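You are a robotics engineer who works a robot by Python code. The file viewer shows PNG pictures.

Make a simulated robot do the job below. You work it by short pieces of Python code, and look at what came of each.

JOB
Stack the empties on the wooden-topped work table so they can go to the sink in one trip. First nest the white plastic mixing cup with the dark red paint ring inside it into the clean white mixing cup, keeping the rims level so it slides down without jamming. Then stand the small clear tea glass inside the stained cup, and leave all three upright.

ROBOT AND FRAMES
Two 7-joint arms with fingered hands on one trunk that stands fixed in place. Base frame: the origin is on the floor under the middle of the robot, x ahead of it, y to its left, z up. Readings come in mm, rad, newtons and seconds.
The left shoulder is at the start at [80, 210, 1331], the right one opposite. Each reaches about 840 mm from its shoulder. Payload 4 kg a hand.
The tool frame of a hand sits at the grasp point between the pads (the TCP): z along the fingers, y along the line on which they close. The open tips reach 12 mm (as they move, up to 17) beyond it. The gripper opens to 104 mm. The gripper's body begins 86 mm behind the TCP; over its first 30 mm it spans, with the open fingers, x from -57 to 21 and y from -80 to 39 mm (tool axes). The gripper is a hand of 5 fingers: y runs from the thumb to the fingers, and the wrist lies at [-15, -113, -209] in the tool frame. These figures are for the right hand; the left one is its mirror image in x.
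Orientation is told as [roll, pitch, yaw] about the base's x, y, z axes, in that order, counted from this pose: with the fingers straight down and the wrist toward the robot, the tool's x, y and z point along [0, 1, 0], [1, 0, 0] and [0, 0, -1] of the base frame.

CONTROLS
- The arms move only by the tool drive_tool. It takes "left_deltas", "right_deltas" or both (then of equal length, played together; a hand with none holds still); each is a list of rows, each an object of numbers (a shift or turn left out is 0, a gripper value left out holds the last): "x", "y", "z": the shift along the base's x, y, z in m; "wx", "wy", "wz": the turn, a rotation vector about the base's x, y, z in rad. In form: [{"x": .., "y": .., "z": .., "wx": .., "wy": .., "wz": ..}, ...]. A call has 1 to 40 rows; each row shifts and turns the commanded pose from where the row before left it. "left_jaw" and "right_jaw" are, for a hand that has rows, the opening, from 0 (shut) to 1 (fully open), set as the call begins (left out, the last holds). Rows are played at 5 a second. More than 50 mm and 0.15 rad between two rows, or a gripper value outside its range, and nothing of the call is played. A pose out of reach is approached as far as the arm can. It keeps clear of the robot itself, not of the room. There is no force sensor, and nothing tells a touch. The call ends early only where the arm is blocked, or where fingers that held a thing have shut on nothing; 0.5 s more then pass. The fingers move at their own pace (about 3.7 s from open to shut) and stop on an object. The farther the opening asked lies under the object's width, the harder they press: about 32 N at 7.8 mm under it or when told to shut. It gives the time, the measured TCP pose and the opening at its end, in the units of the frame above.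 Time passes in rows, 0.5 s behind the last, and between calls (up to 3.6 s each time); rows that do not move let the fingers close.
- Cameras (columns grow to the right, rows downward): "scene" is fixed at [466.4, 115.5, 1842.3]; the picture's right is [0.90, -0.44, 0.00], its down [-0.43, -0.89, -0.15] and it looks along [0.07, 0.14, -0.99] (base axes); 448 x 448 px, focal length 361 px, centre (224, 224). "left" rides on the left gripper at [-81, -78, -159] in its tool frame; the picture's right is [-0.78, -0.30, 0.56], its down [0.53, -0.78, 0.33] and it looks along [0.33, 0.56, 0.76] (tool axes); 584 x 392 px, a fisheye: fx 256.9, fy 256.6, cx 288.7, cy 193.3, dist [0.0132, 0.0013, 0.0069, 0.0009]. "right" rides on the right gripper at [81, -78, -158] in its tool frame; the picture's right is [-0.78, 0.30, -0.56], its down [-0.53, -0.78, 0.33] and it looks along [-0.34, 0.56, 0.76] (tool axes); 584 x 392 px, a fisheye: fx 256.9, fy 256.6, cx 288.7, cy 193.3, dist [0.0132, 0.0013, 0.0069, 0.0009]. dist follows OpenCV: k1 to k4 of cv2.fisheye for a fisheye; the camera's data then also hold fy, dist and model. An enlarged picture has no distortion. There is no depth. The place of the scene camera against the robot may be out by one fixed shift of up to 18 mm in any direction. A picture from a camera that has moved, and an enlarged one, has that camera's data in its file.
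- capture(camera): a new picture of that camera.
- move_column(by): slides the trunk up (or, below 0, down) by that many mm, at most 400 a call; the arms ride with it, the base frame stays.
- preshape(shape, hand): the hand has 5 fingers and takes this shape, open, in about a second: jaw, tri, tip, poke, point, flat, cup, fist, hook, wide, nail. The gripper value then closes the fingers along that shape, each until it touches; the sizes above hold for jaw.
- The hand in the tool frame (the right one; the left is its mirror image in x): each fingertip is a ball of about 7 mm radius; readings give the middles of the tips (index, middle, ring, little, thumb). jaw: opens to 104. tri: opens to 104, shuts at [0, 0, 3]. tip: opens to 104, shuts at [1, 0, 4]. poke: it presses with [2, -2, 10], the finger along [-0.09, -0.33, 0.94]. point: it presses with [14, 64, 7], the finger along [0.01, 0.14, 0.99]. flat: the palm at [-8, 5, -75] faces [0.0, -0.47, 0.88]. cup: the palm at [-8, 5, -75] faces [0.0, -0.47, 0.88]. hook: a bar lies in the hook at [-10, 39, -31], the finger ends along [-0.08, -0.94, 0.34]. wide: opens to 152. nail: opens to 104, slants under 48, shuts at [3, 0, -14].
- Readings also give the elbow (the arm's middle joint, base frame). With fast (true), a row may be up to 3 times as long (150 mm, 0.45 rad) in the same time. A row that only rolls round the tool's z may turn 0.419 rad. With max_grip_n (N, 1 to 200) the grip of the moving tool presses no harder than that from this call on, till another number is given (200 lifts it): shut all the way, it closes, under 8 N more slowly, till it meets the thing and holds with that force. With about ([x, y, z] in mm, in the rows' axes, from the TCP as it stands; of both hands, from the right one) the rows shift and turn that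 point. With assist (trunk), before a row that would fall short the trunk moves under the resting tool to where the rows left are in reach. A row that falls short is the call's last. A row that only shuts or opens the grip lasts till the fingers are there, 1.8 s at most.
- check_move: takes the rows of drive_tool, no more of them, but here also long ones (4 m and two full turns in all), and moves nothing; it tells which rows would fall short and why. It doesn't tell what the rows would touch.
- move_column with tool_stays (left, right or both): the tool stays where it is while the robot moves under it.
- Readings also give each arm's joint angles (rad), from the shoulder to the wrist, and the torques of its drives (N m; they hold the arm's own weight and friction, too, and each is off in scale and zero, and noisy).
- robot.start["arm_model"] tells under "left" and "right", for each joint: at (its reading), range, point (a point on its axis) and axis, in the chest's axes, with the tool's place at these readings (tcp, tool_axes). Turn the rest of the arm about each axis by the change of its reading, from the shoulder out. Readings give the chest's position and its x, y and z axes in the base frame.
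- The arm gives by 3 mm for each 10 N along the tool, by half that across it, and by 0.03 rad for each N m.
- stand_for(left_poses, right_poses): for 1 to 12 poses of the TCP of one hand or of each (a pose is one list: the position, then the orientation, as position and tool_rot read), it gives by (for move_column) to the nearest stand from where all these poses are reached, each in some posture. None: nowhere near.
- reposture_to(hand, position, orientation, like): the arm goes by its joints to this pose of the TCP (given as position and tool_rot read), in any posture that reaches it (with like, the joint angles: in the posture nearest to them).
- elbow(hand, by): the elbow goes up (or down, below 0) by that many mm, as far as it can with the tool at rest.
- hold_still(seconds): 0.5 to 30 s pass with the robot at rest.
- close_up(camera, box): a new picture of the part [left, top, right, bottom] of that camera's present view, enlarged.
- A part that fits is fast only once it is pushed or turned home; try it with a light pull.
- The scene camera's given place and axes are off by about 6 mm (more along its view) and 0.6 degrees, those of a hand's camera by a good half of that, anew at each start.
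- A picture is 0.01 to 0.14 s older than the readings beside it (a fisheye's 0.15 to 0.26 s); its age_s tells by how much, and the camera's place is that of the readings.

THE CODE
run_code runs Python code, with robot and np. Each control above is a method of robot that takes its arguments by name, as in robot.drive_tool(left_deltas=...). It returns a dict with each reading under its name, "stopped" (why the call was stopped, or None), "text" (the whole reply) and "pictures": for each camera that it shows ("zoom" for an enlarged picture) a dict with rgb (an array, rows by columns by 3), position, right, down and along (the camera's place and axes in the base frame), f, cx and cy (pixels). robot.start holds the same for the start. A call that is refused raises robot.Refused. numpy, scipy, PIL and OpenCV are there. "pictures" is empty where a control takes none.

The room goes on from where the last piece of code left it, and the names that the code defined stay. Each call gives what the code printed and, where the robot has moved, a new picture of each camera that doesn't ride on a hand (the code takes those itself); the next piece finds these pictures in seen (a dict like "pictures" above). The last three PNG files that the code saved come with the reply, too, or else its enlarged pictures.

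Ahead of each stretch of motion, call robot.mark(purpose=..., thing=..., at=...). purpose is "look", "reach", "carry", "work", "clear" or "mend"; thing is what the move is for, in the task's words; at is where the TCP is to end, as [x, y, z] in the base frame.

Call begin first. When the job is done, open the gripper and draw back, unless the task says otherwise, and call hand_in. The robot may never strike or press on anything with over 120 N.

Request:
begin()

```text
The code runs in /workdir/runs/start0.
t: 0.0
left_position: [310.1, 349.1, 1235.0]
left_tool_rot: [-0.003, 0.003, -0.001]
left_gripper_width: 103.5
left_shape: jaw
left_fingertips: [[-5.5, 57.4, 2.6], [11.0, 58.7, 4.2], [27.9, 59.8, -0.4], [43.0, 57.6, -18.9], [-0.8, -59.0, 1.6]]
left_joint angles: [-1.58, -1.161, 2.548, 2.25, 1.478, -1.995, 0.361]
left_joint torques: [-0.17, -6.55, 2.01, -1.04, -0.23, 0.65, 0.04]
left_elbow: [72.1, 479.5, 1196.6]
right_position: [591.3, 23.1, 1194.5]
right_tool_rot: [0.0, 0.001, 0.001]
right_gripper_width: 103.7
right_shape: jaw
right_fingertips: [[6.0, 58.1, 3.2], [-11.5, 58.5, 3.4], [-27.4, 58.8, 0.5], [-43.2, 57.2, -18.8], [0.4, -59.3, 2.7]]
right_joint angles: [-0.232, 1.148, -0.452, 1.285, 0.091, -1.808, 0.6]
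right_joint torques: [-0.44, 15.68, 1.75, 5.25, -0.59, 0.73, 0.0]
right_elbow: [343.7, -155.3, 1191.7]
trunk travel left (down, up): [-706.0, 134.0]
chest position: [3.5, 2.0, 1331.3]
chest axes: [[1.0, 0.0002, -0.0023], [-0.0002, 1.0, -0.0014], [0.0023, 0.0014, 1.0]]
at 0 s; pictures: scene
```

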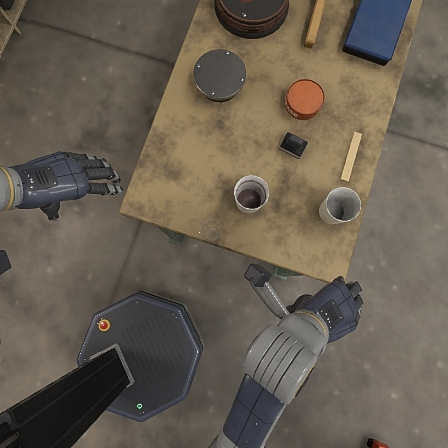

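```python
import numpy as np, cv2
from PIL import Image
s=robot.start
print(s.keys())
for k,v in s['pictures'].items():
    print(k,{a:b for a,b in v.items() if a!='rgb'})
print(s['arm_model'])
r1=robot.close_up(camera='scene',box=[180,150,380,300])
r2=robot.close_up(camera='scene',box=[190,170,280,260])
r3=robot.close_up(camera='scene',box=[300,165,380,245])
for r in (r1,r2,r3):
    print({a:(b if a!='rgb' else b.shape) for a,b in r['pictures']['zoom'].items()})
```

```text
dict_keys(['stopped', 'text', 't', 'left_position', 'left_tool_rot', 'left_gripper_width', 'left_shape', 'left_fingertips', 'left_joint angles', 'left_joint torques', 'left_elbow', 'right_position', 'right_tool_rot', 'right_gripper_width', 'right_shape', 'right_fingertips', 'right_joint angles', 'right_joint torques', 'right_elbow', 'trunk travel left (down, up)', 'chest position', 'chest axes', 'pictures', 'arm_model'])
scene {'position': array([ 466.4,  115.5, 1842.3]), 'right': array([ 0.8986, -0.4388,  0.    ]), 'down': array([-0.4337, -0.888 , -0.1527]), 'along': array([ 0.067 ,  0.1372, -0.9883]), 'f': 360.7, 'cx': 224.0, 'cy': 224.0, 'age_s': 0.096}
right {'position': array([ 513.7,  105.1, 1354.2]), 'right': array([ 0.2961, -0.7763,  0.5565]), 'down': array([-0.7768, -0.5347, -0.3325]), 'along': array([ 0.5558, -0.3339, -0.7614]), 'f': 256.9, 'cx': 288.7, 'cy': 193.3, 'fy': 256.6, 'dist': array([0.0132, 0.0013, 0.0069, 0.0009]), 'model': 'fisheye', 'age_s': 0.203}
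left {'position': array([ 232.9,  269. , 1394. ]), 'right': array([-0.2951, -0.7769, -0.5562]), 'down': array([-0.7773,  0.5337, -0.333 ]), 'along': array([ 0.5555,  0.3341, -0.7615]), 'f': 256.9, 'cx': 288.7, 'cy': 193.3, 'fy': 256.6, 'dist': array([0.0132, 0.0013, 0.0069, 0.0009]), 'model': 'fisheye', 'age_s': 0.218}
{'left': {'at': [-1.58005, -1.16047, 2.54748, 2.24921, 1.47794, -1.99456, 0.36163], 'range': [[-1.8675, 1.8675], [-1.15192, 2.16421], [-2.56563, 2.56563], [0.03491, 2.56563], [-2.86234, 2.86234], [-2.00713, 2.00713], [-3.00197, 3.00197]], 'point': [[76.8, 208.0, 70.6], [77.0, 208.1, 0.6], [77.8, 290.7, -35.2], [68.6, 476.9, -133.9], [102.8, 427.5, -56.4], [190.7, 361.5, 115.4], [233.0, 361.6, 59.7]], 'axis': [[-0.0023, -0.0014, 1.0], [-1.0, 0.0093, -0.0023], [-0.0094, -0.9175, 0.3976], [0.8277, -0.2303, -0.5118], [-0.431, 0.3234, -0.8424], [-0.2813, -0.9352, -0.2151], [-0.6044, -0.0015, 0.7967]], 'slides': [False, False, False, False, False, False, False], 'tcp': [304.8, 346.9, -93.5], 'tool_axes': [[-0.0007, 1.0, 0.0014], [1.0, 0.0007, 0.0032], [0.0032, 0.0014, -1.0]]}, 'right': {'at': [-0.23248, 1.14878, -0.45187, 1.28369, 0.09163, -1.80746, 0.59952], 'range': [[-1.8675, 1.8675], [-1.15192, 2.16421], [-2.56563, 2.56563], [0.03491, 2.56563], [-2.86234, 2.86234], [-2.00713, 2.00713], [-3.00197, 3.00197]], 'point': [[76.8, -212.0, 70.0], [77.0, -211.9, 0.0], [157.0, -192.9, -36.7], [338.5, -158.8, -138.6], [370.6, -107.4, -61.5], [472.0, 4.3, 75.8], [514.3, 4.4, 20.0]], 'axis': [[0.0023, 0.0014, -1.0], [0.2304, -0.9731, -0.0008], [0.8887, 0.2108, -0.4072], [0.3804, -0.8348, 0.3981], [0.4972, 0.5475, 0.6731], [0.4501, -0.826, 0.3394], [0.6045, 0.0021, -0.7966]], 'slides': [False, False, False, False, False, False, False], 'tcp': [586.2, 19.8, -133.0], 'tool_axes':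 [[-0.0007, 1.0, 0.0021], [1.0, 0.0007, 0.0033], [0.0033, 0.0021, -1.0]]}}
{'position': array([ 466.4,  115.5, 1842.3]), 'right': array([ 0.8986, -0.4388,  0.    ]), 'down': array([-0.4337, -0.888 , -0.1527]), 'along': array([ 0.067 ,  0.1372, -0.9883]), 'f': 808.0, 'cx': 98.6, 'cy': 221.8, 'age_s': 0.096, 'rgb': (448, 448, 3)}
{'position': array([ 466.4,  115.5, 1842.3]), 'right': array([ 0.8986, -0.4388,  0.    ]), 'down': array([-0.4337, -0.888 , -0.1527]), 'along': array([ 0.067 ,  0.1372, -0.9883]), 'f': 1795.5, 'cx': 169.2, 'cy': 268.8, 'age_s': 0.096, 'rgb': (448, 448, 3)}
{'position': array([ 466.4,  115.5, 1842.3]), 'right': array([ 0.8986, -0.4388,  0.    ]), 'down': array([-0.4337, -0.888 , -0.1527]), 'along': array([ 0.067 ,  0.1372, -0.9883]), 'f': 2019.9, 'cx': -425.6, 'cy': 330.4, 'age_s': 0.096, 'rgb': (448, 448, 3)}
at 0 s; pictures: 002_zoom.png, 003_zoom.png, 004_zoom.png
```

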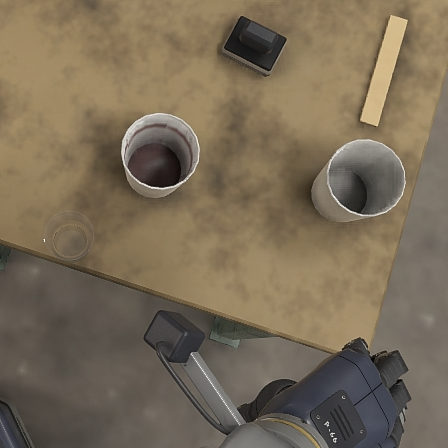

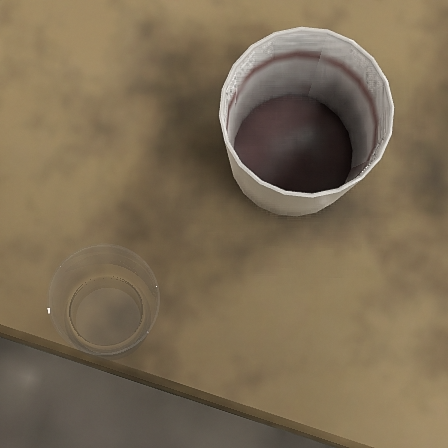

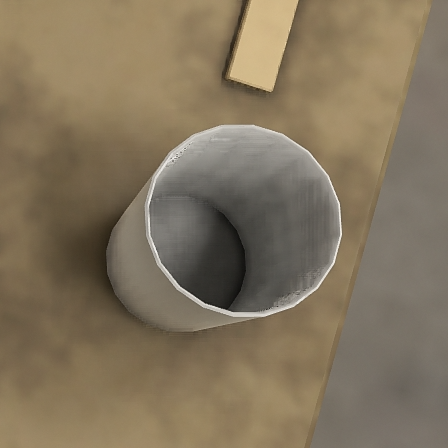

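```python
Z0=[r1['pictures']['zoom'],r2['pictures']['zoom'],r3['pictures']['zoom']]
R0=robot.capture(camera='right')['pictures']['right']
L0=robot.capture(camera='left')['pictures']['left']
S0=robot.capture(camera='scene')['pictures']['scene']
def save(p,name,k=2):
    im=Image.fromarray(p['rgb'].astype(np.uint8)) if isinstance(p,dict) else Image.fromarray(p)
    im.resize((int(im.width*k),int(im.height*k)),Image.LANCZOS).save(name)
save(R0,'R0.png');save(L0,'L0.png');save(S0,'S0.png')
```

```text
at 0 s; pictures: R0.png, L0.png, S0.png
```

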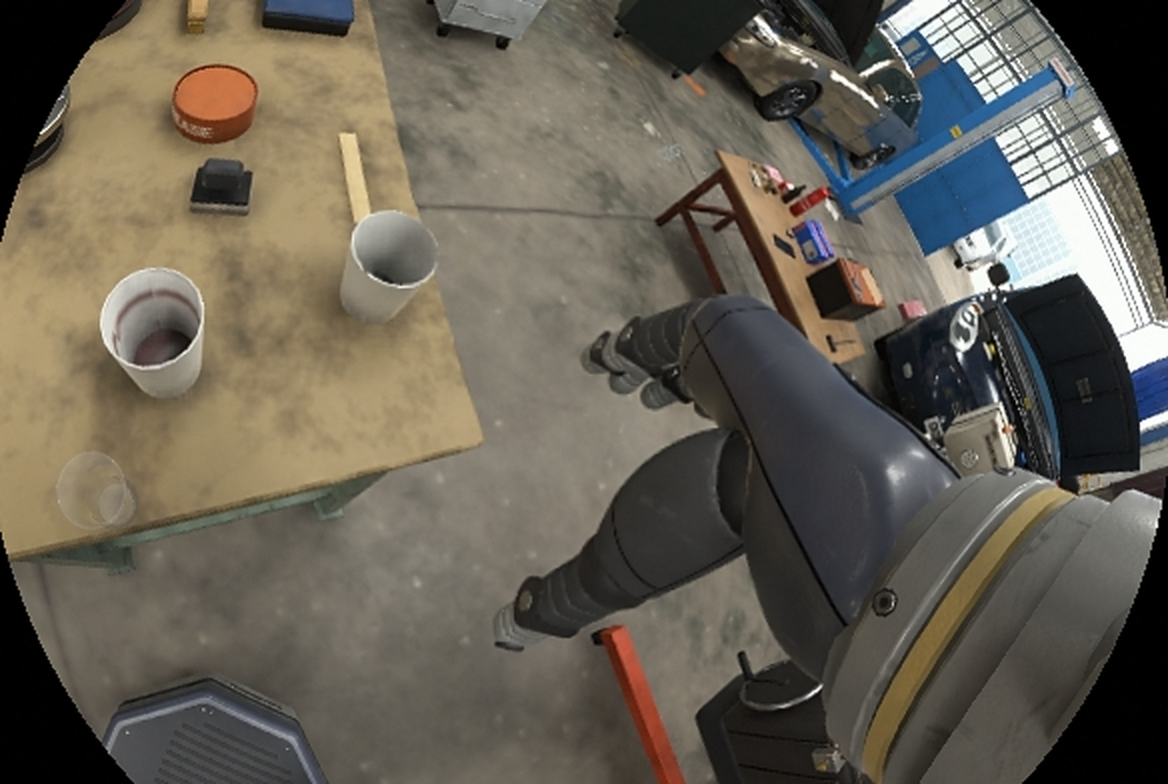

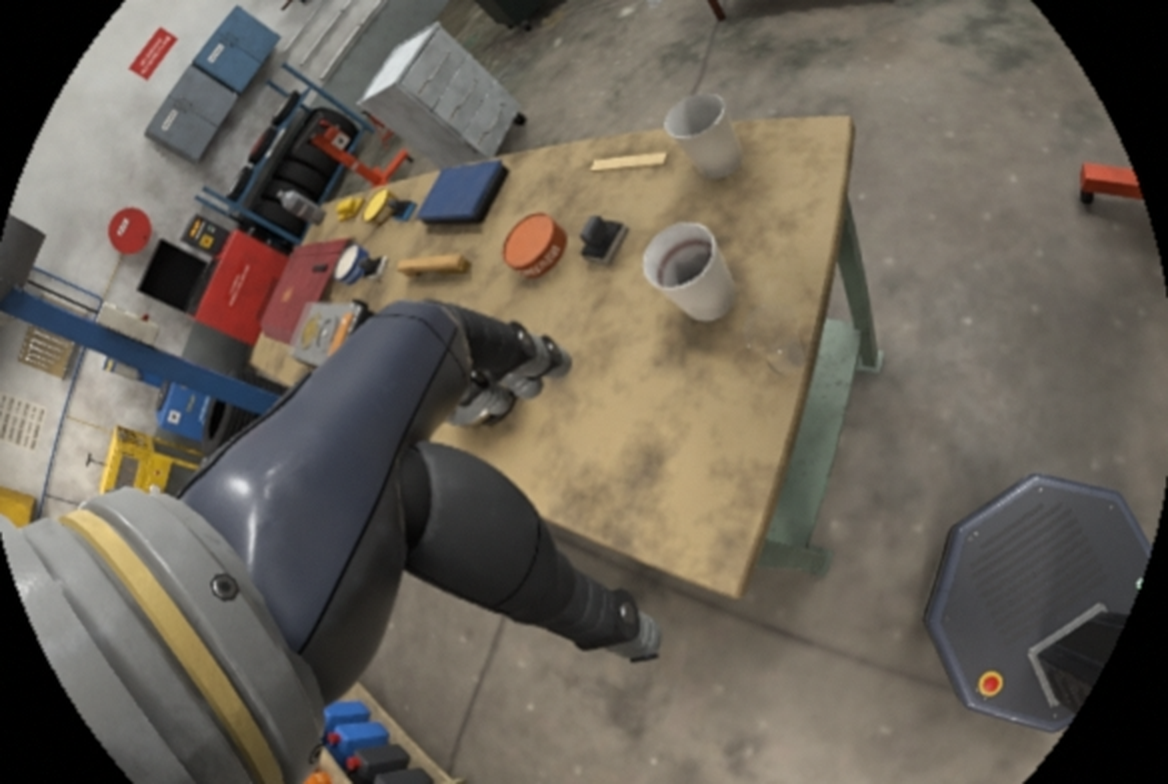

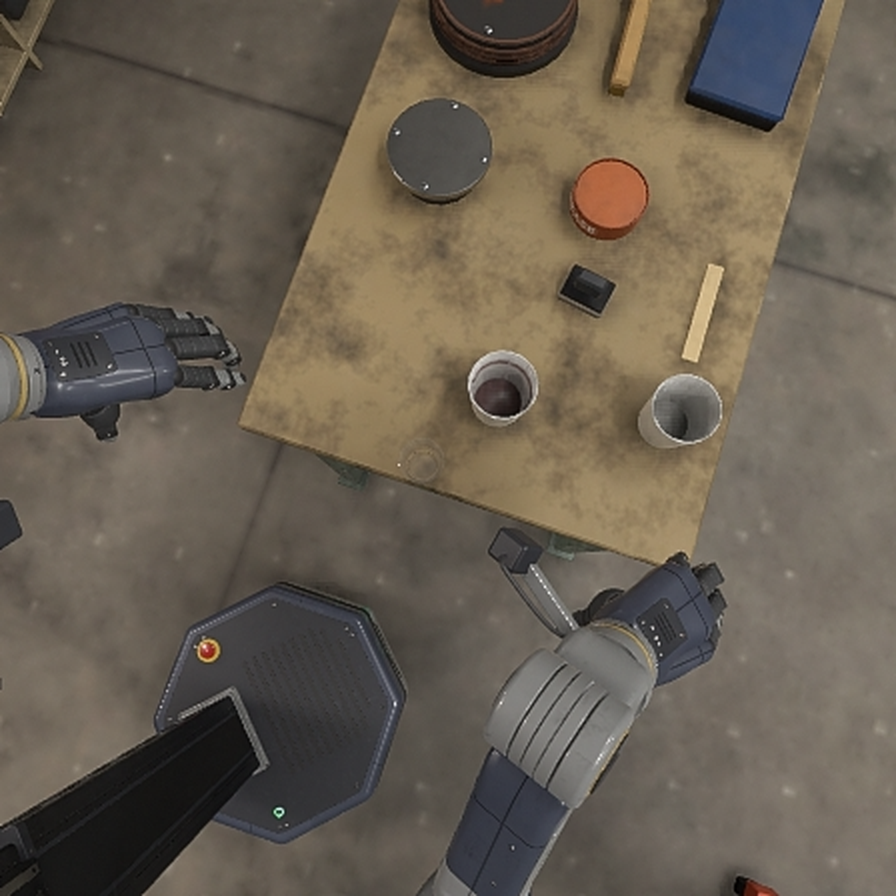

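```python
def cu(cam,box):
    return robot.close_up(camera=cam,box=box)['pictures']['zoom']
RZ=[cu('right',[35,122,125,212]),cu('right',[155,93,235,173]),cu('right',[15,212,80,277])]
for i,p in enumerate(RZ):
    print({a:(b if a!='rgb' else b.shape) for a,b in p.items()}); save(p,f'RZ{i}.png',2)
```

```text
{'position': array([ 513.7,  105.1, 1354.2]), 'right': array([ 0.2961, -0.7763,  0.5565]), 'down': array([-0.7768, -0.5347, -0.3325]), 'along': array([ 0.5558, -0.3339, -0.7614]), 'f': 754.3, 'cx': 1138.9, 'cy': 411.5, 'age_s': 0.203, 'rgb': (584, 584, 3)}
{'position': array([ 513.7,  105.1, 1354.2]), 'right': array([ 0.2961, -0.7763,  0.5565]), 'down': array([-0.7768, -0.5347, -0.3325]), 'along': array([ 0.5558, -0.3339, -0.7614]), 'f': 1491.6, 'cx': 900.7, 'cy': 689.9, 'age_s': 0.203, 'rgb': (584, 584, 3)}
{'position': array([ 513.7,  105.1, 1354.2]), 'right': array([ 0.2961, -0.7763,  0.5565]), 'down': array([-0.7768, -0.5347, -0.3325]), 'along': array([ 0.5558, -0.3339, -0.7614]), 'f': 771.0, 'cx': 1385.2, 'cy': 43.8, 'age_s': 0.203, 'rgb': (584, 584, 3)}
at 0 s; pictures: RZ0.png, RZ1.png, RZ2.png
```

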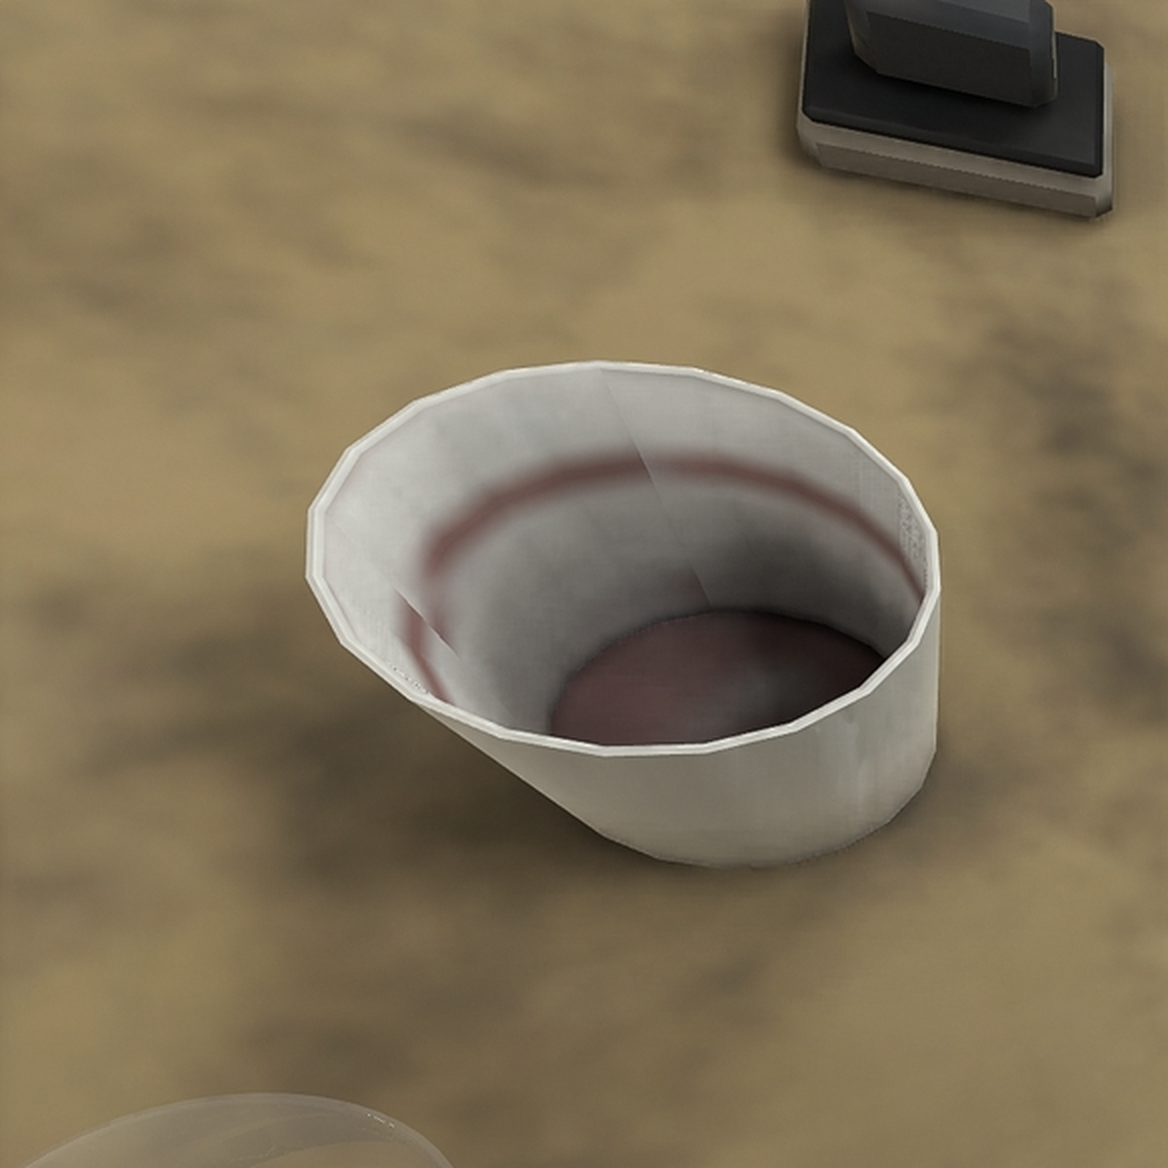

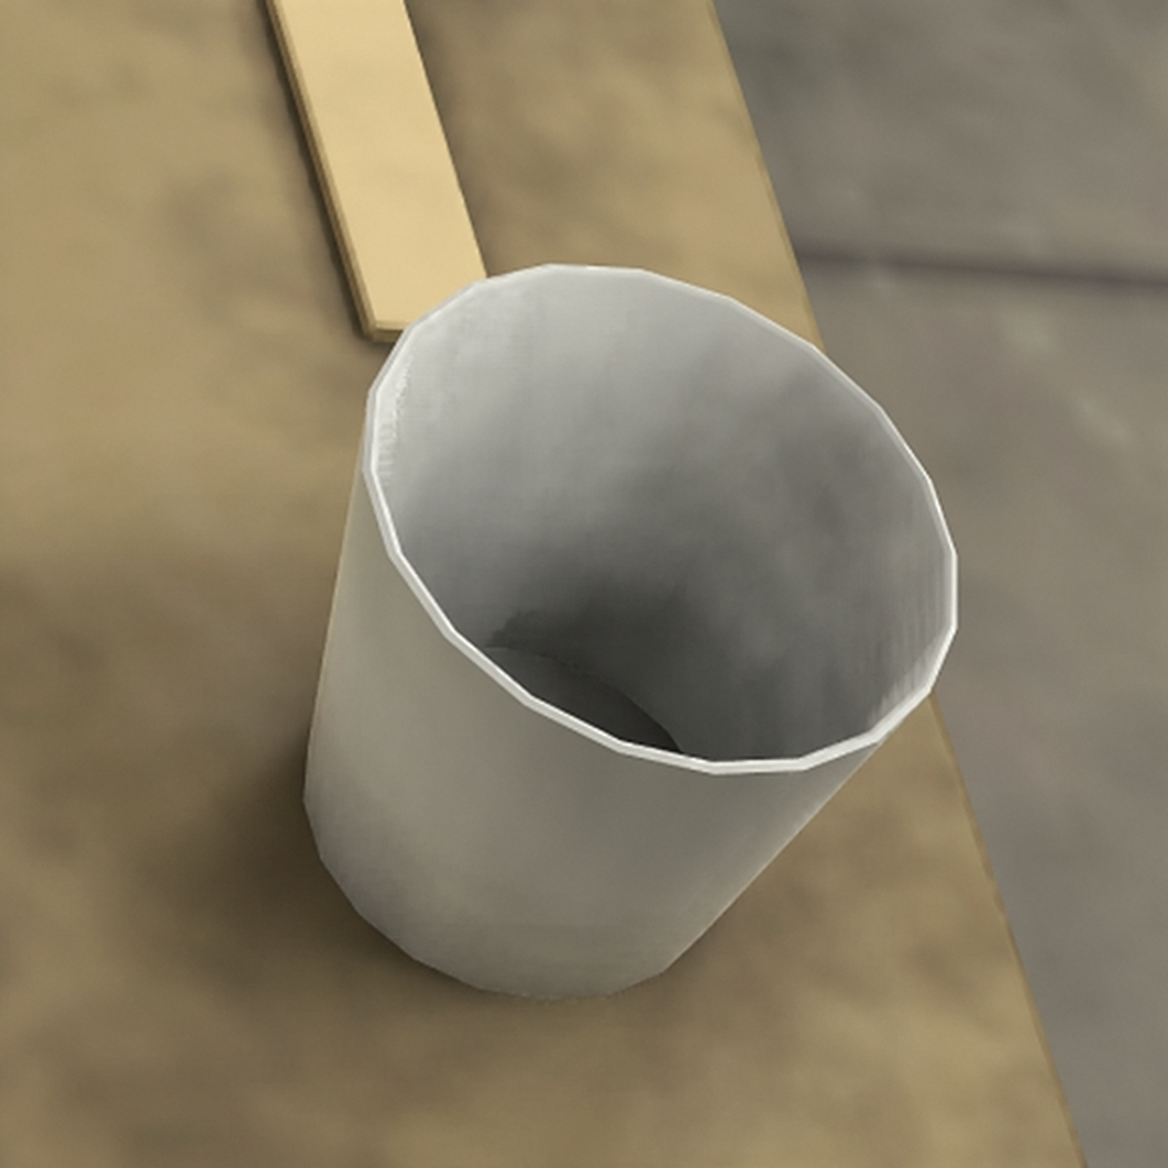

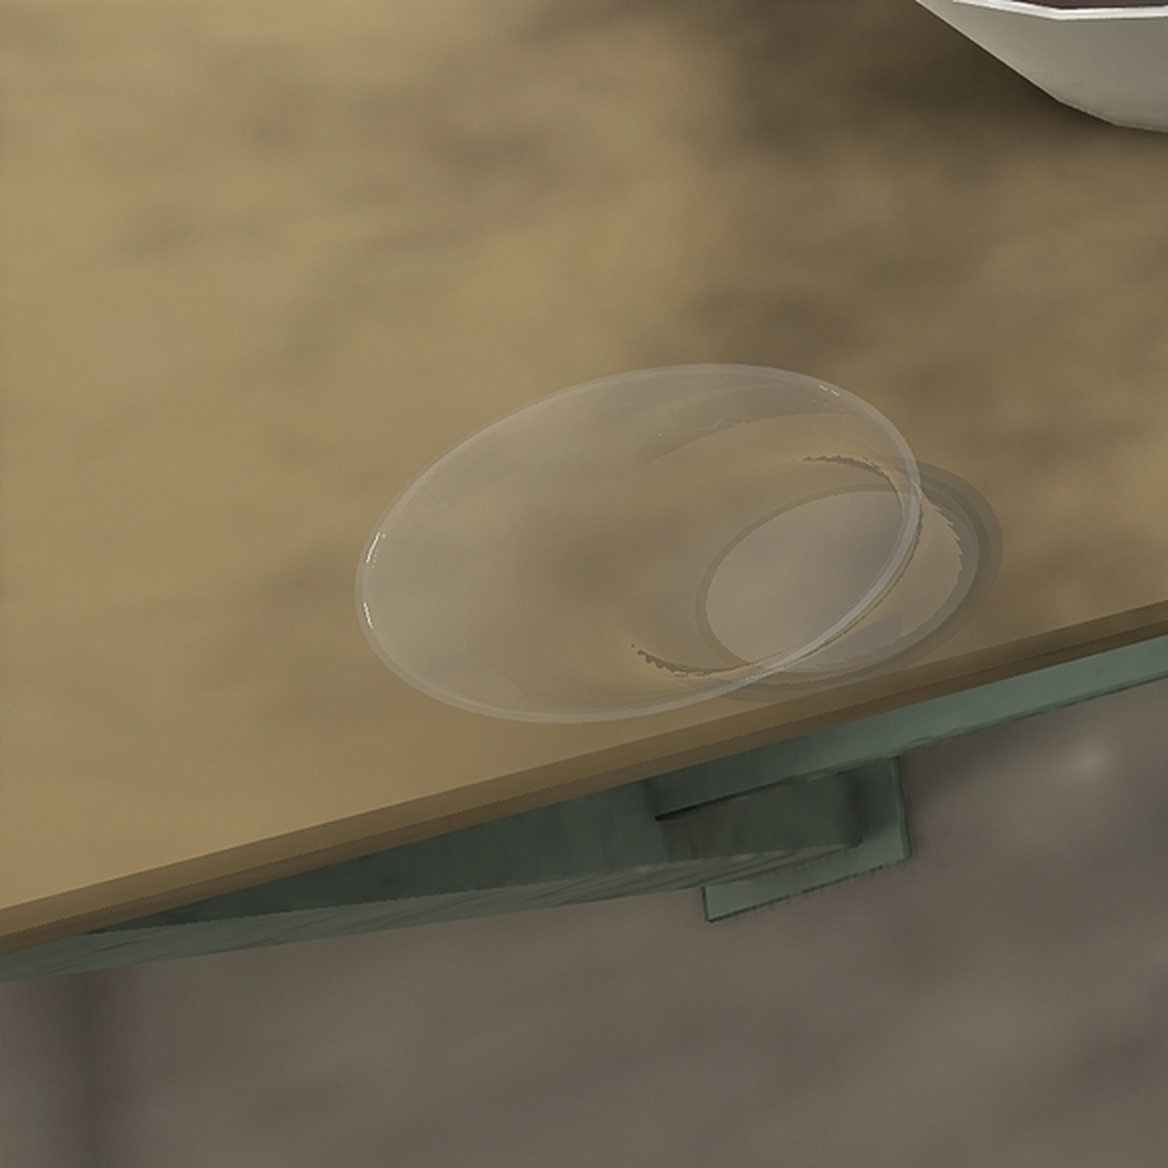

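```python
LZ=[cu('left',[310,100,380,170]),cu('left',[320,35,385,100]),cu('left',[355,145,420,210])]
for i,p in enumerate(LZ):
    print({a:(b if a!='rgb' else b.shape) for a,b in p.items()}); save(p,f'LZ{i}.png',2)
```

```text
{'position': array([ 232.9,  269. , 1394. ]), 'right': array([-0.2951, -0.7769, -0.5562]), 'down': array([-0.7773,  0.5337, -0.333 ]), 'along': array([ 0.5555,  0.3341, -0.7615]), 'f': 1912.0, 'cx': -158.6, 'cy': 758.8, 'age_s': 0.218, 'rgb': (584, 584, 3)}
{'position': array([ 232.9,  269. , 1394. ]), 'right': array([-0.2951, -0.7769, -0.5562]), 'down': array([-0.7773,  0.5337, -0.333 ]), 'along': array([ 0.5555,  0.3341, -0.7615]), 'f': 1613.2, 'cx': -175.9, 'cy': 1199.6, 'age_s': 0.218, 'rgb': (584, 584, 3)}
{'position': array([ 232.9,  269. , 1394. ]), 'right': array([-0.2951, -0.7769, -0.5562]), 'down': array([-0.7773,  0.5337, -0.333 ]), 'along': array([ 0.5555,  0.3341, -0.7615]), 'f': 1936.9, 'cx': -511.8, 'cy': 424.2, 'age_s': 0.218, 'rgb': (584, 584, 3)}
at 0 s; pictures: LZ0.png, LZ1.png, LZ2.png
```

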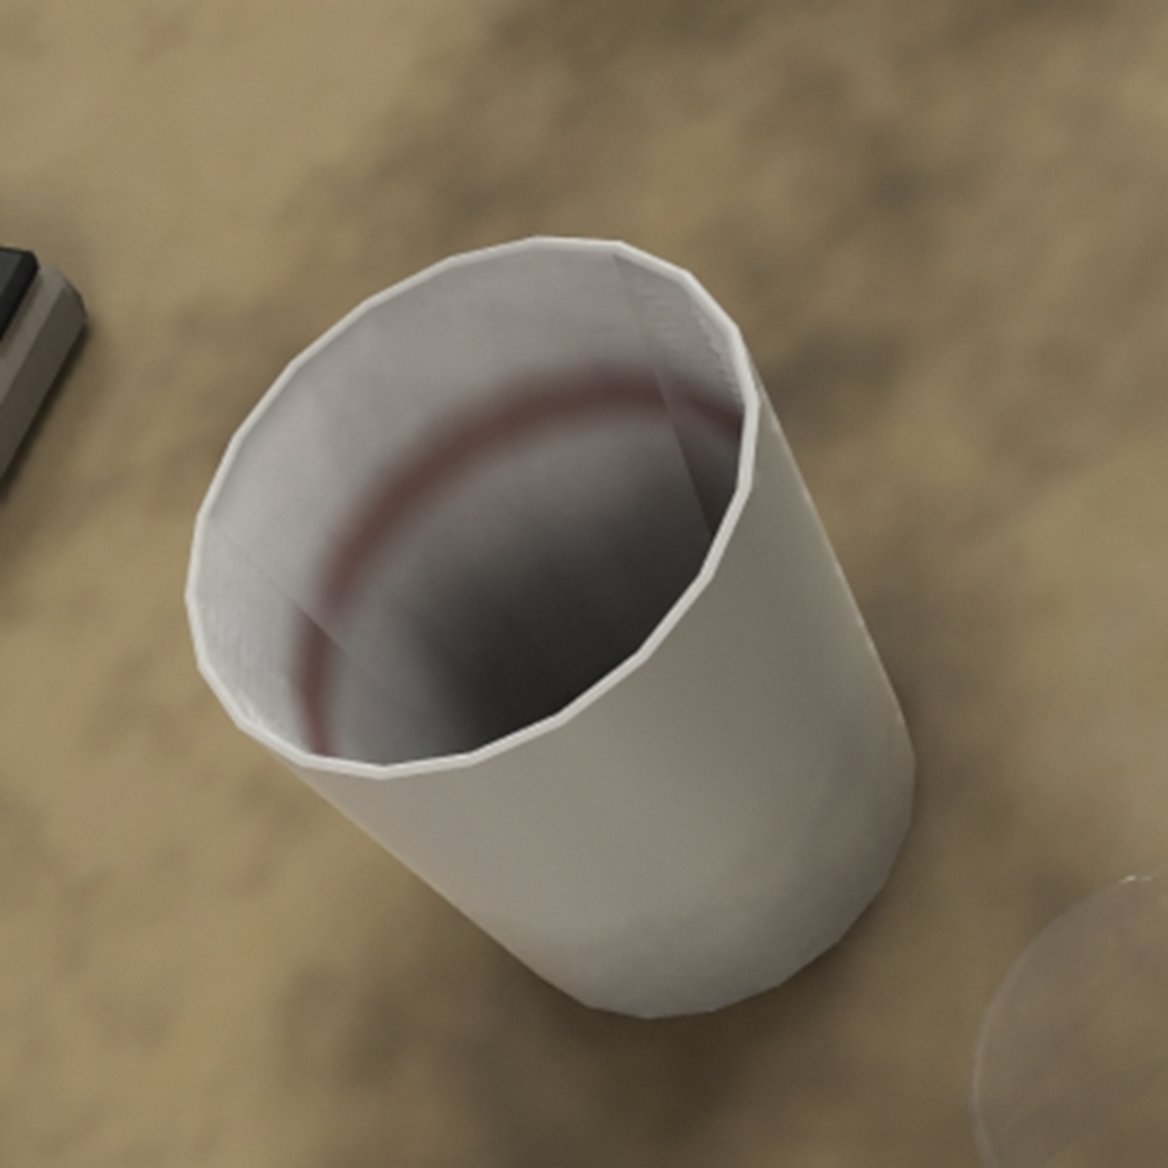

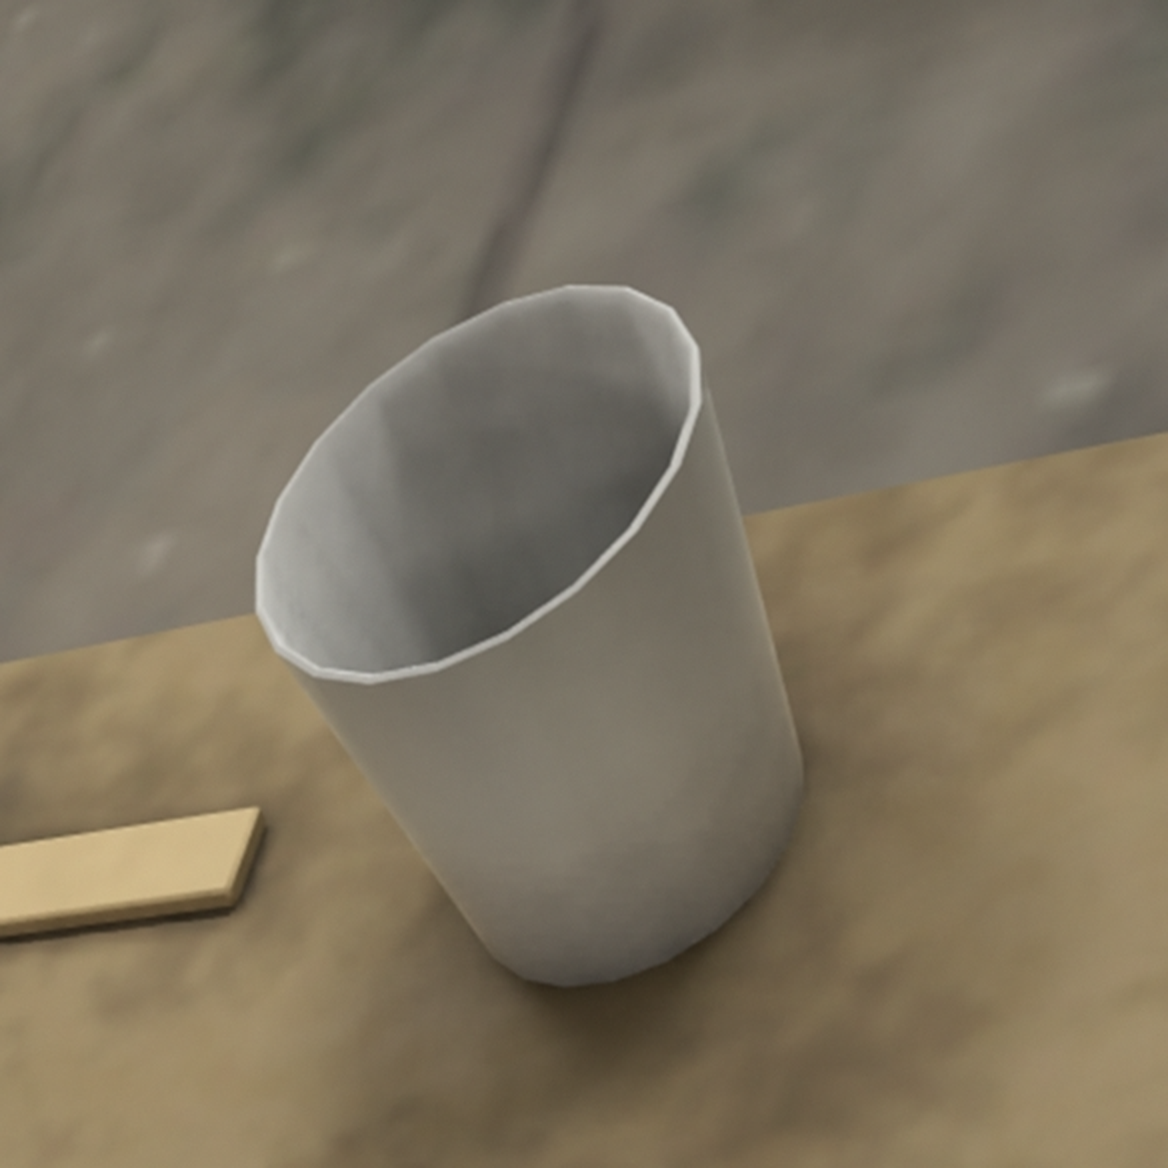

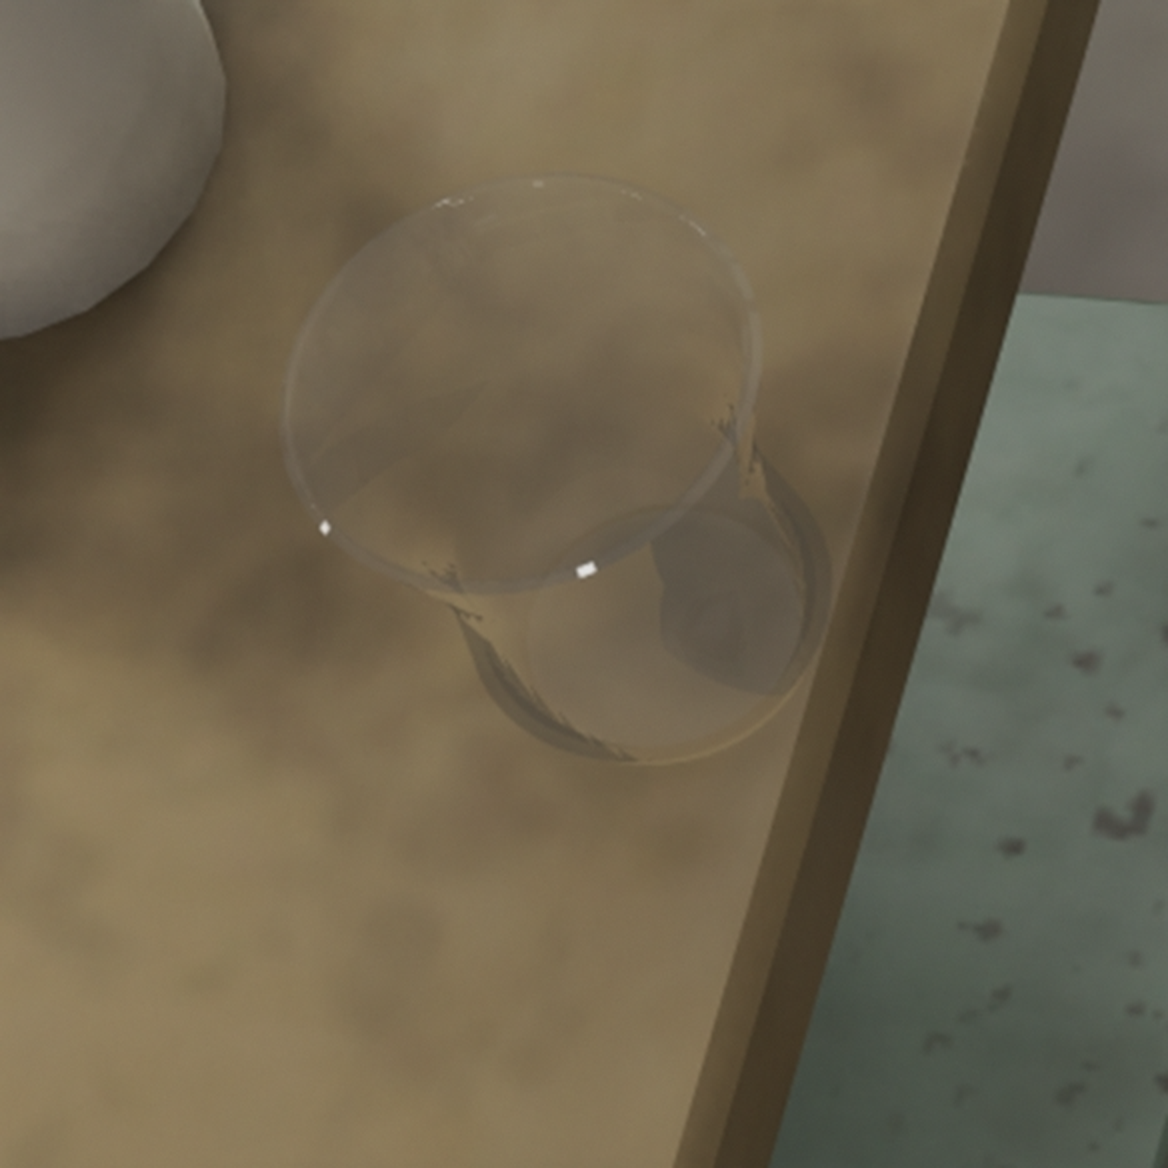

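```python
SZ=[cu('scene',[214,157,289,232]),cu('scene',[303,168,378,243]),cu('scene',[173,194,248,269])]
for i,p in enumerate(SZ):
    print({a:(b if a!='rgb' else b.shape) for a,b in p.items()}); save(p,f'SZ{i}.png',2)
```

```text
{'position': array([ 466.4,  115.5, 1842.3]), 'right': array([ 0.8986, -0.4388,  0.    ]), 'down': array([-0.4337, -0.888 , -0.1527]), 'along': array([ 0.067 ,  0.1372, -0.9883]), 'f': 2154.6, 'cx': 59.7, 'cy': 400.2, 'age_s': 0.096, 'rgb': (448, 448, 3)}
{'position': array([ 466.4,  115.5, 1842.3]), 'right': array([ 0.8986, -0.4388,  0.    ]), 'down': array([-0.4337, -0.888 , -0.1527]), 'along': array([ 0.067 ,  0.1372, -0.9883]), 'f': 2154.6, 'cx': -471.9, 'cy': 334.5, 'age_s': 0.096, 'rgb': (448, 448, 3)}
{'position': array([ 466.4,  115.5, 1842.3]), 'right': array([ 0.8986, -0.4388,  0.    ]), 'down': array([-0.4337, -0.888 , -0.1527]), 'along': array([ 0.067 ,  0.1372, -0.9883]), 'f': 2154.6, 'cx': 304.6, 'cy': 179.2, 'age_s': 0.096, 'rgb': (448, 448, 3)}
at 0 s; pictures: SZ0.png, SZ1.png, SZ2.png
```

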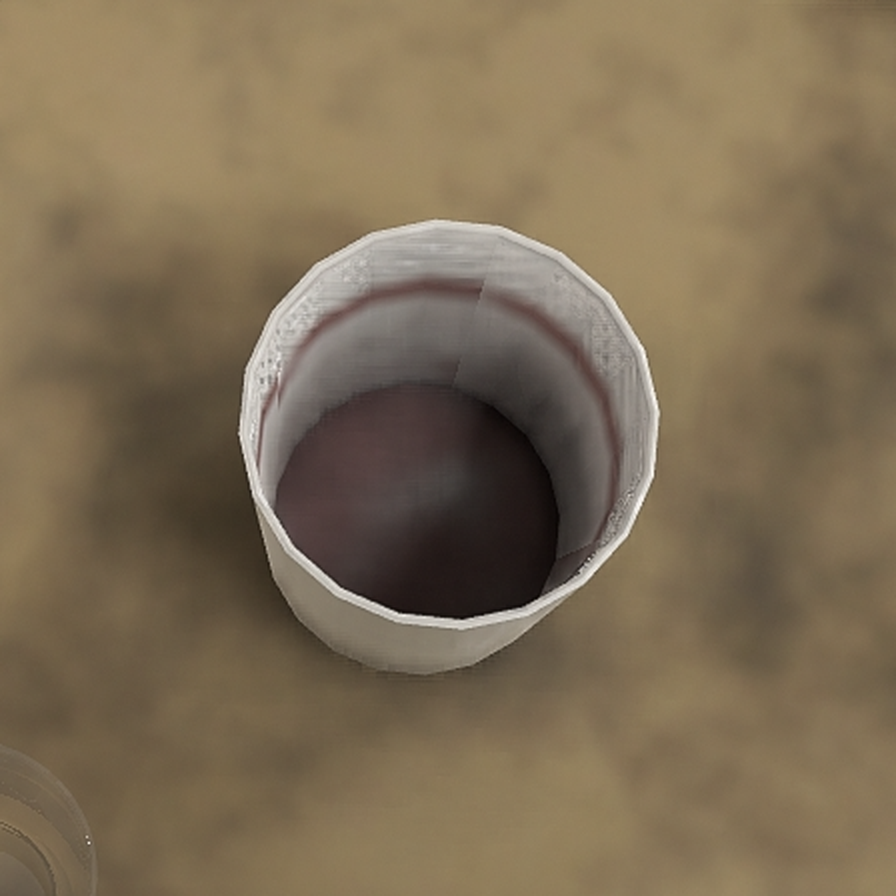

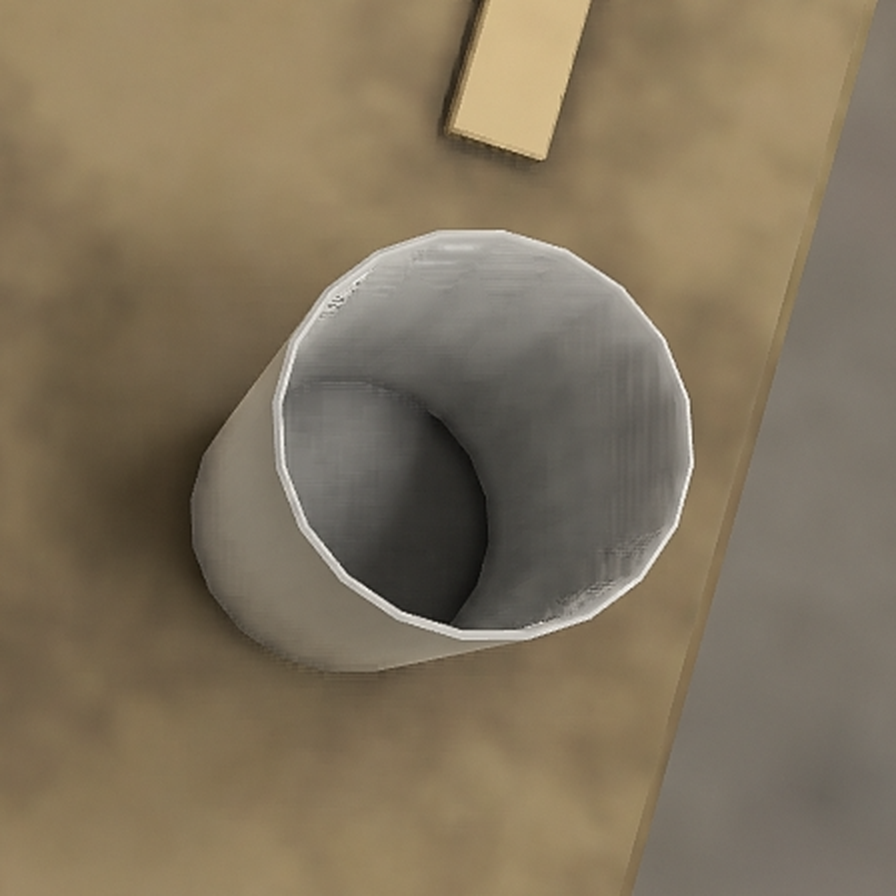

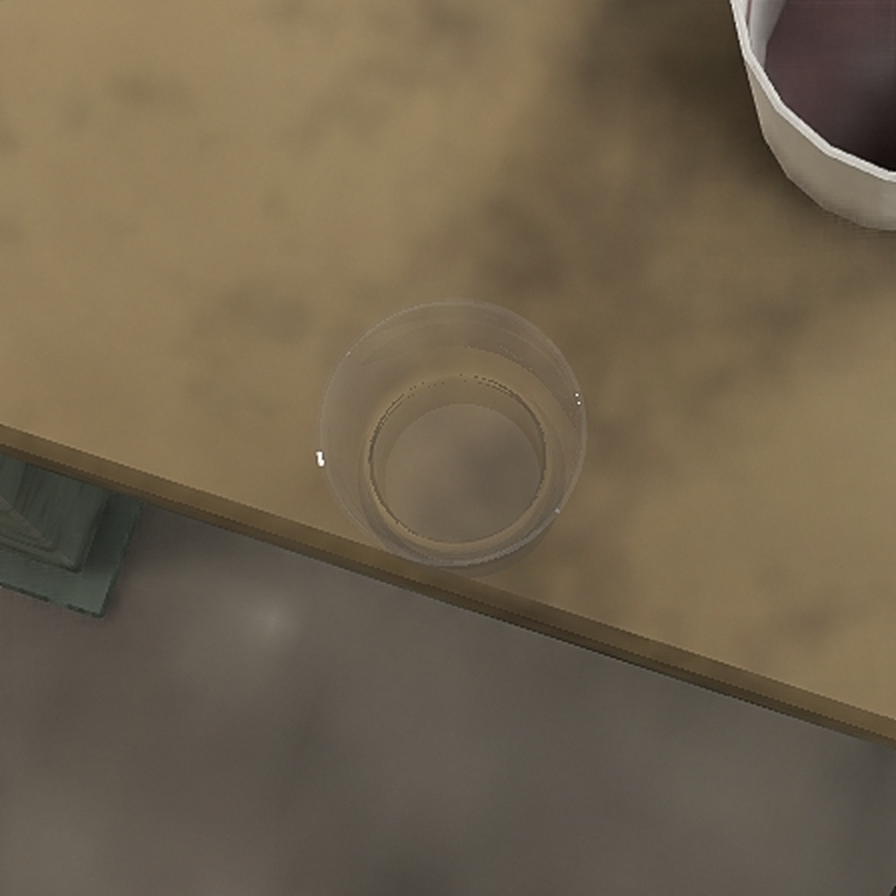

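```python
from scipy.optimize import least_squares
from scipy.spatial.transform import Rotation as Rot
def ray(p,uv,k=2):
    uv=np.array(uv,float)/k
    d=((uv[:,0]-p['cx'])/p['f'])[:,None]*p['right']+((uv[:,1]-p['cy'])/p['f'])[:,None]*p['down']+p['along']
    return d/np.linalg.norm(d,axis=1)[:,None]
obs=[
('A_top','R',RZ[0],[(307,575),(309,510),(347,448),(414,400),(502,370),(598,361),(696,368),(783,392),(855,428),(907,476),(937,530),(941,588),(918,647),(868,696),(797,733),(710,753),(606,755),(504,739),(410,700),(342,645)]),
('A_bot','R',RZ[0],[(606,838),(660,861),(726,869),(790,865),(846,848),(890,823),(921,789),(936,750)]),
('A_top','L',LZ[0],[(186,597),(197,517),(231,439),(290,364),(362,302),(447,258),(537,237),(622,241),(692,271),(739,326),(759,400),(751,488),(711,579),(646,659),(564,722),(473,765),(382,779),(301,767),(239,728),(198,668)]),
('A_bot','L',LZ[0],[(586,1005),(646,1018),(712,1012),(778,986),(838,941),(884,885),(911,822),(915,760)]),
('A_top','S',SZ[0],[(239,432),(245,372),(271,311),(314,264),(372,232),(438,220),(504,226),(565,253),(614,296),(646,351),(659,412),(653,476),(628,536),(584,585),(528,617),(464,629),(398,622),(335,595),(286,551),(253,496)]),
('A_bot','S',SZ[0],[(275,580),(299,621),(335,651),(379,670),(426,674),(472,665)]),
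('B_top','R',RZ[1],[(364,470),(368,394),(405,328),(468,283),(549,264),(641,268),(733,297),(817,344),(884,406),(932,479),(957,555),(957,630),(932,694),(879,742),(806,770),(715,774),(617,753),(526,707),(446,637),(388,555)]),
('B_bot','R',RZ[1],[(304,800),(320,860),(358,915),(413,959),(478,989),(545,1000),(609,994),(662,972)]),
('B_top','L',LZ[1],[(256,610),(257,560),(277,501),(315,442),(369,385),(433,338),(501,303),(569,285),(629,286),(674,308),(699,348),(701,404),(680,470),(640,532),(581,590),(512,638),(440,670),(373,684),(316,678),(276,652)]),
('B_bot','L',LZ[1],[(495,958),(525,980),(568,987),(619,980),(671,960),(722,926),(765,884),(793,835),(804,785)]),
('B_top','S',SZ[1],[(273,402),(289,341),(325,288),(377,250),(439,230),(505,230),(569,249),(625,286),(667,339),(690,400),(693,464),(678,527),(642,581),(590,620),(527,640),(459,640),(395,620),(339,581),(298,528),(276,467)]),
('B_bot','S',SZ[1],[(203,455),(191,500),(193,548),(208,592),(239,629),(280,657),(327,671),(375,671)]),
('G_top','R',RZ[2],[(355,595),(375,528),(440,458),(530,403),(620,373),(710,363),(800,373),(870,404),(912,455),(923,510),(905,570),(860,625),(780,675),(680,710),(570,724),(470,712),(400,678),(365,635)]),
('G_top','L',LZ[2],[(282,420),(295,340),(345,262),(420,207),(500,180),(560,174),(640,187),(710,228),(752,290),(762,350),(750,420),(690,510),(600,572),(500,595),(410,585),(330,540),(292,480)]),
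('G_top','S',SZ[2],[(319,432),(345,354),(400,309),(455,298),(520,315),(570,365),(587,432),(565,508),(520,552),(455,568),(390,550),(340,503)]),
]
def unpack(x):
    zt=x[0]
    c={'A_top':(x[1],x[2],x[3],x[4]),'A_bot':(x[1],x[2],zt,x[5]),'B_top':(x[6],x[7],x[8],x[9]),'B_bot':(x[6],x[7],zt,x[10]),'G_top':tuple(x[11:15])}
    cams={k:x[15+6*i:21+6*i] for i,k in enumerate('RLS')}
    return c,cams
def res(x):
    c,cams=unpack(x); out=[]
    for n,k,p,uv in obs:
        d=Rot.from_rotvec(cams[k][3:]).apply(ray(p,uv)); o=p['position']+cams[k][:3]
        cx,cy,z,r=c[n]
        P=o+d*((z-o[2])/d[:,2])[:,None]
        out+=list((np.hypot(P[:,0]-cx,P[:,1]-cy)-r)/0.3)
    for k,(a,b) in zip('RLS',[(2.2,.0035),(2.2,.0035),(10,.007)]):
        out+=list(cams[k][:3]/a)+list(cams[k][3:]/b)
    return np.array(out)
x0=np.r_[850,620,280,980,42,35,810,160,980,42,35,490,250,930,28,np.zeros(18)]
sol=least_squares(res,x0,x_scale='jac')
c,cams=unpack(sol.x)
np.set_printoptions(precision=4,suppress=True,linewidth=150)
for k,v in c.items(): print(k,np.round(v,1))
print(cams, np.sqrt(np.mean(sol.fun**2)))
print(np.sqrt(np.diag(np.linalg.inv(sol.jac.T@sol.jac)))[:15])
```

```text
A_top [630.3 288.6 946.1  45.4]
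A_bot [630.3 288.6 845.2  36.3]
B_top [826.  155.3 946.3  45.5]
B_bot [826.  155.3 845.2  36.1]
G_top [493.6 250.1 930.4  29.3]
{'R': array([-1.6958,  0.2053, -0.4943, -0.0096, -0.0041,  0.003 ]), 'L': array([ 1.9157, -0.5263,  0.1303,  0.0006,  0.0054,  0.0006]), 'S': array([-4.5481,  6.6316,  7.5223,  0.0003, -0.0055, -0.0126])} 0.670223146033426
[5.1107 2.7992 1.9231 4.2066 0.4031 0.3466 4.3568 1.9138 4.2584 0.4097 0.3564 1.943  1.711  4.3168 0.2613]
at 0 s; pictures: none, as the robot has not moved
```

```python
R_0=np.array([[0,1,0],[1,0,0],[0,0,-1]],float).T
def Rtool(rpy): return Rot.from_euler('xyz',rpy).as_matrix()@R_0
def row(dp,w=(0,0,0)): return dict(x=float(dp[0])/1000,y=float(dp[1])/1000,z=float(dp[2])/1000,wx=float(w[0]),wy=float(w[1]),wz=float(w[2]))
def rows_between(p0,e0,wps):
    out=[];p=np.array(p0,float);R=Rot.from_euler('xyz',e0)
    for q,e in wps:
        R1=Rot.from_euler('xyz',e); out.append(row(np.array(q)-p,(R1*R.inv()).as_rotvec())); p=np.array(q,float);R=R1
    return out
d=np.radians
eA=[0,d(-10),d(-5)]
print(Rtool(eA))
wps=[([586,292,1000],eA),([586,292,940],eA),([586,292,1060],eA),([782,159,1060],eA),([782,159,960],eA)]
print(robot.check_move(left_deltas=rows_between(s['left_position'],s['left_tool_rot'],wps))['text'])
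eG=[0,d(-17),d(-5)]
poses=[list(p)+list(e) for p,e in wps]+[[467,252,925]+eG,[806,157,947]+eG,[806,157,1060]+eG]
print(robot.stand_for(left_poses=poses)['text'])
print(robot.stand_for(right_poses=poses)['text'])
H=[cu('scene',[40,140,130,230]),cu('left',[180,130,340,340]),cu('scene',[235,250,365,380])]
for i,p in enumerate(H): save(p,f'H{i}.png',2)
```

```text
[[ 0.0872  0.9811  0.173 ]
 [ 0.9962 -0.0858 -0.0151]
 [ 0.      0.1736 -0.9848]]
left hand would fall short: row 1, 2, 3, 4, 5 (row 1: joint 1, 2 at its end (1 is at the shoulder); short by 59.0 mm and 0.017 rad; another posture of the arm reaches the last pose; with assist the robot looks for a place from which the rows are in reach)
left fingertips at the last pose, as now bent (base frame): [[838.0, 148.0, 968.0], [840.0, 165.0, 967.0], [842.0, 182.0, 971.0], [837.0, 197.0, 990.0], [723.0, 164.0, 948.0]]
by: -200.0
by: None
at 0 s; pictures: scene, H0.png, H1.png, H2.png
```

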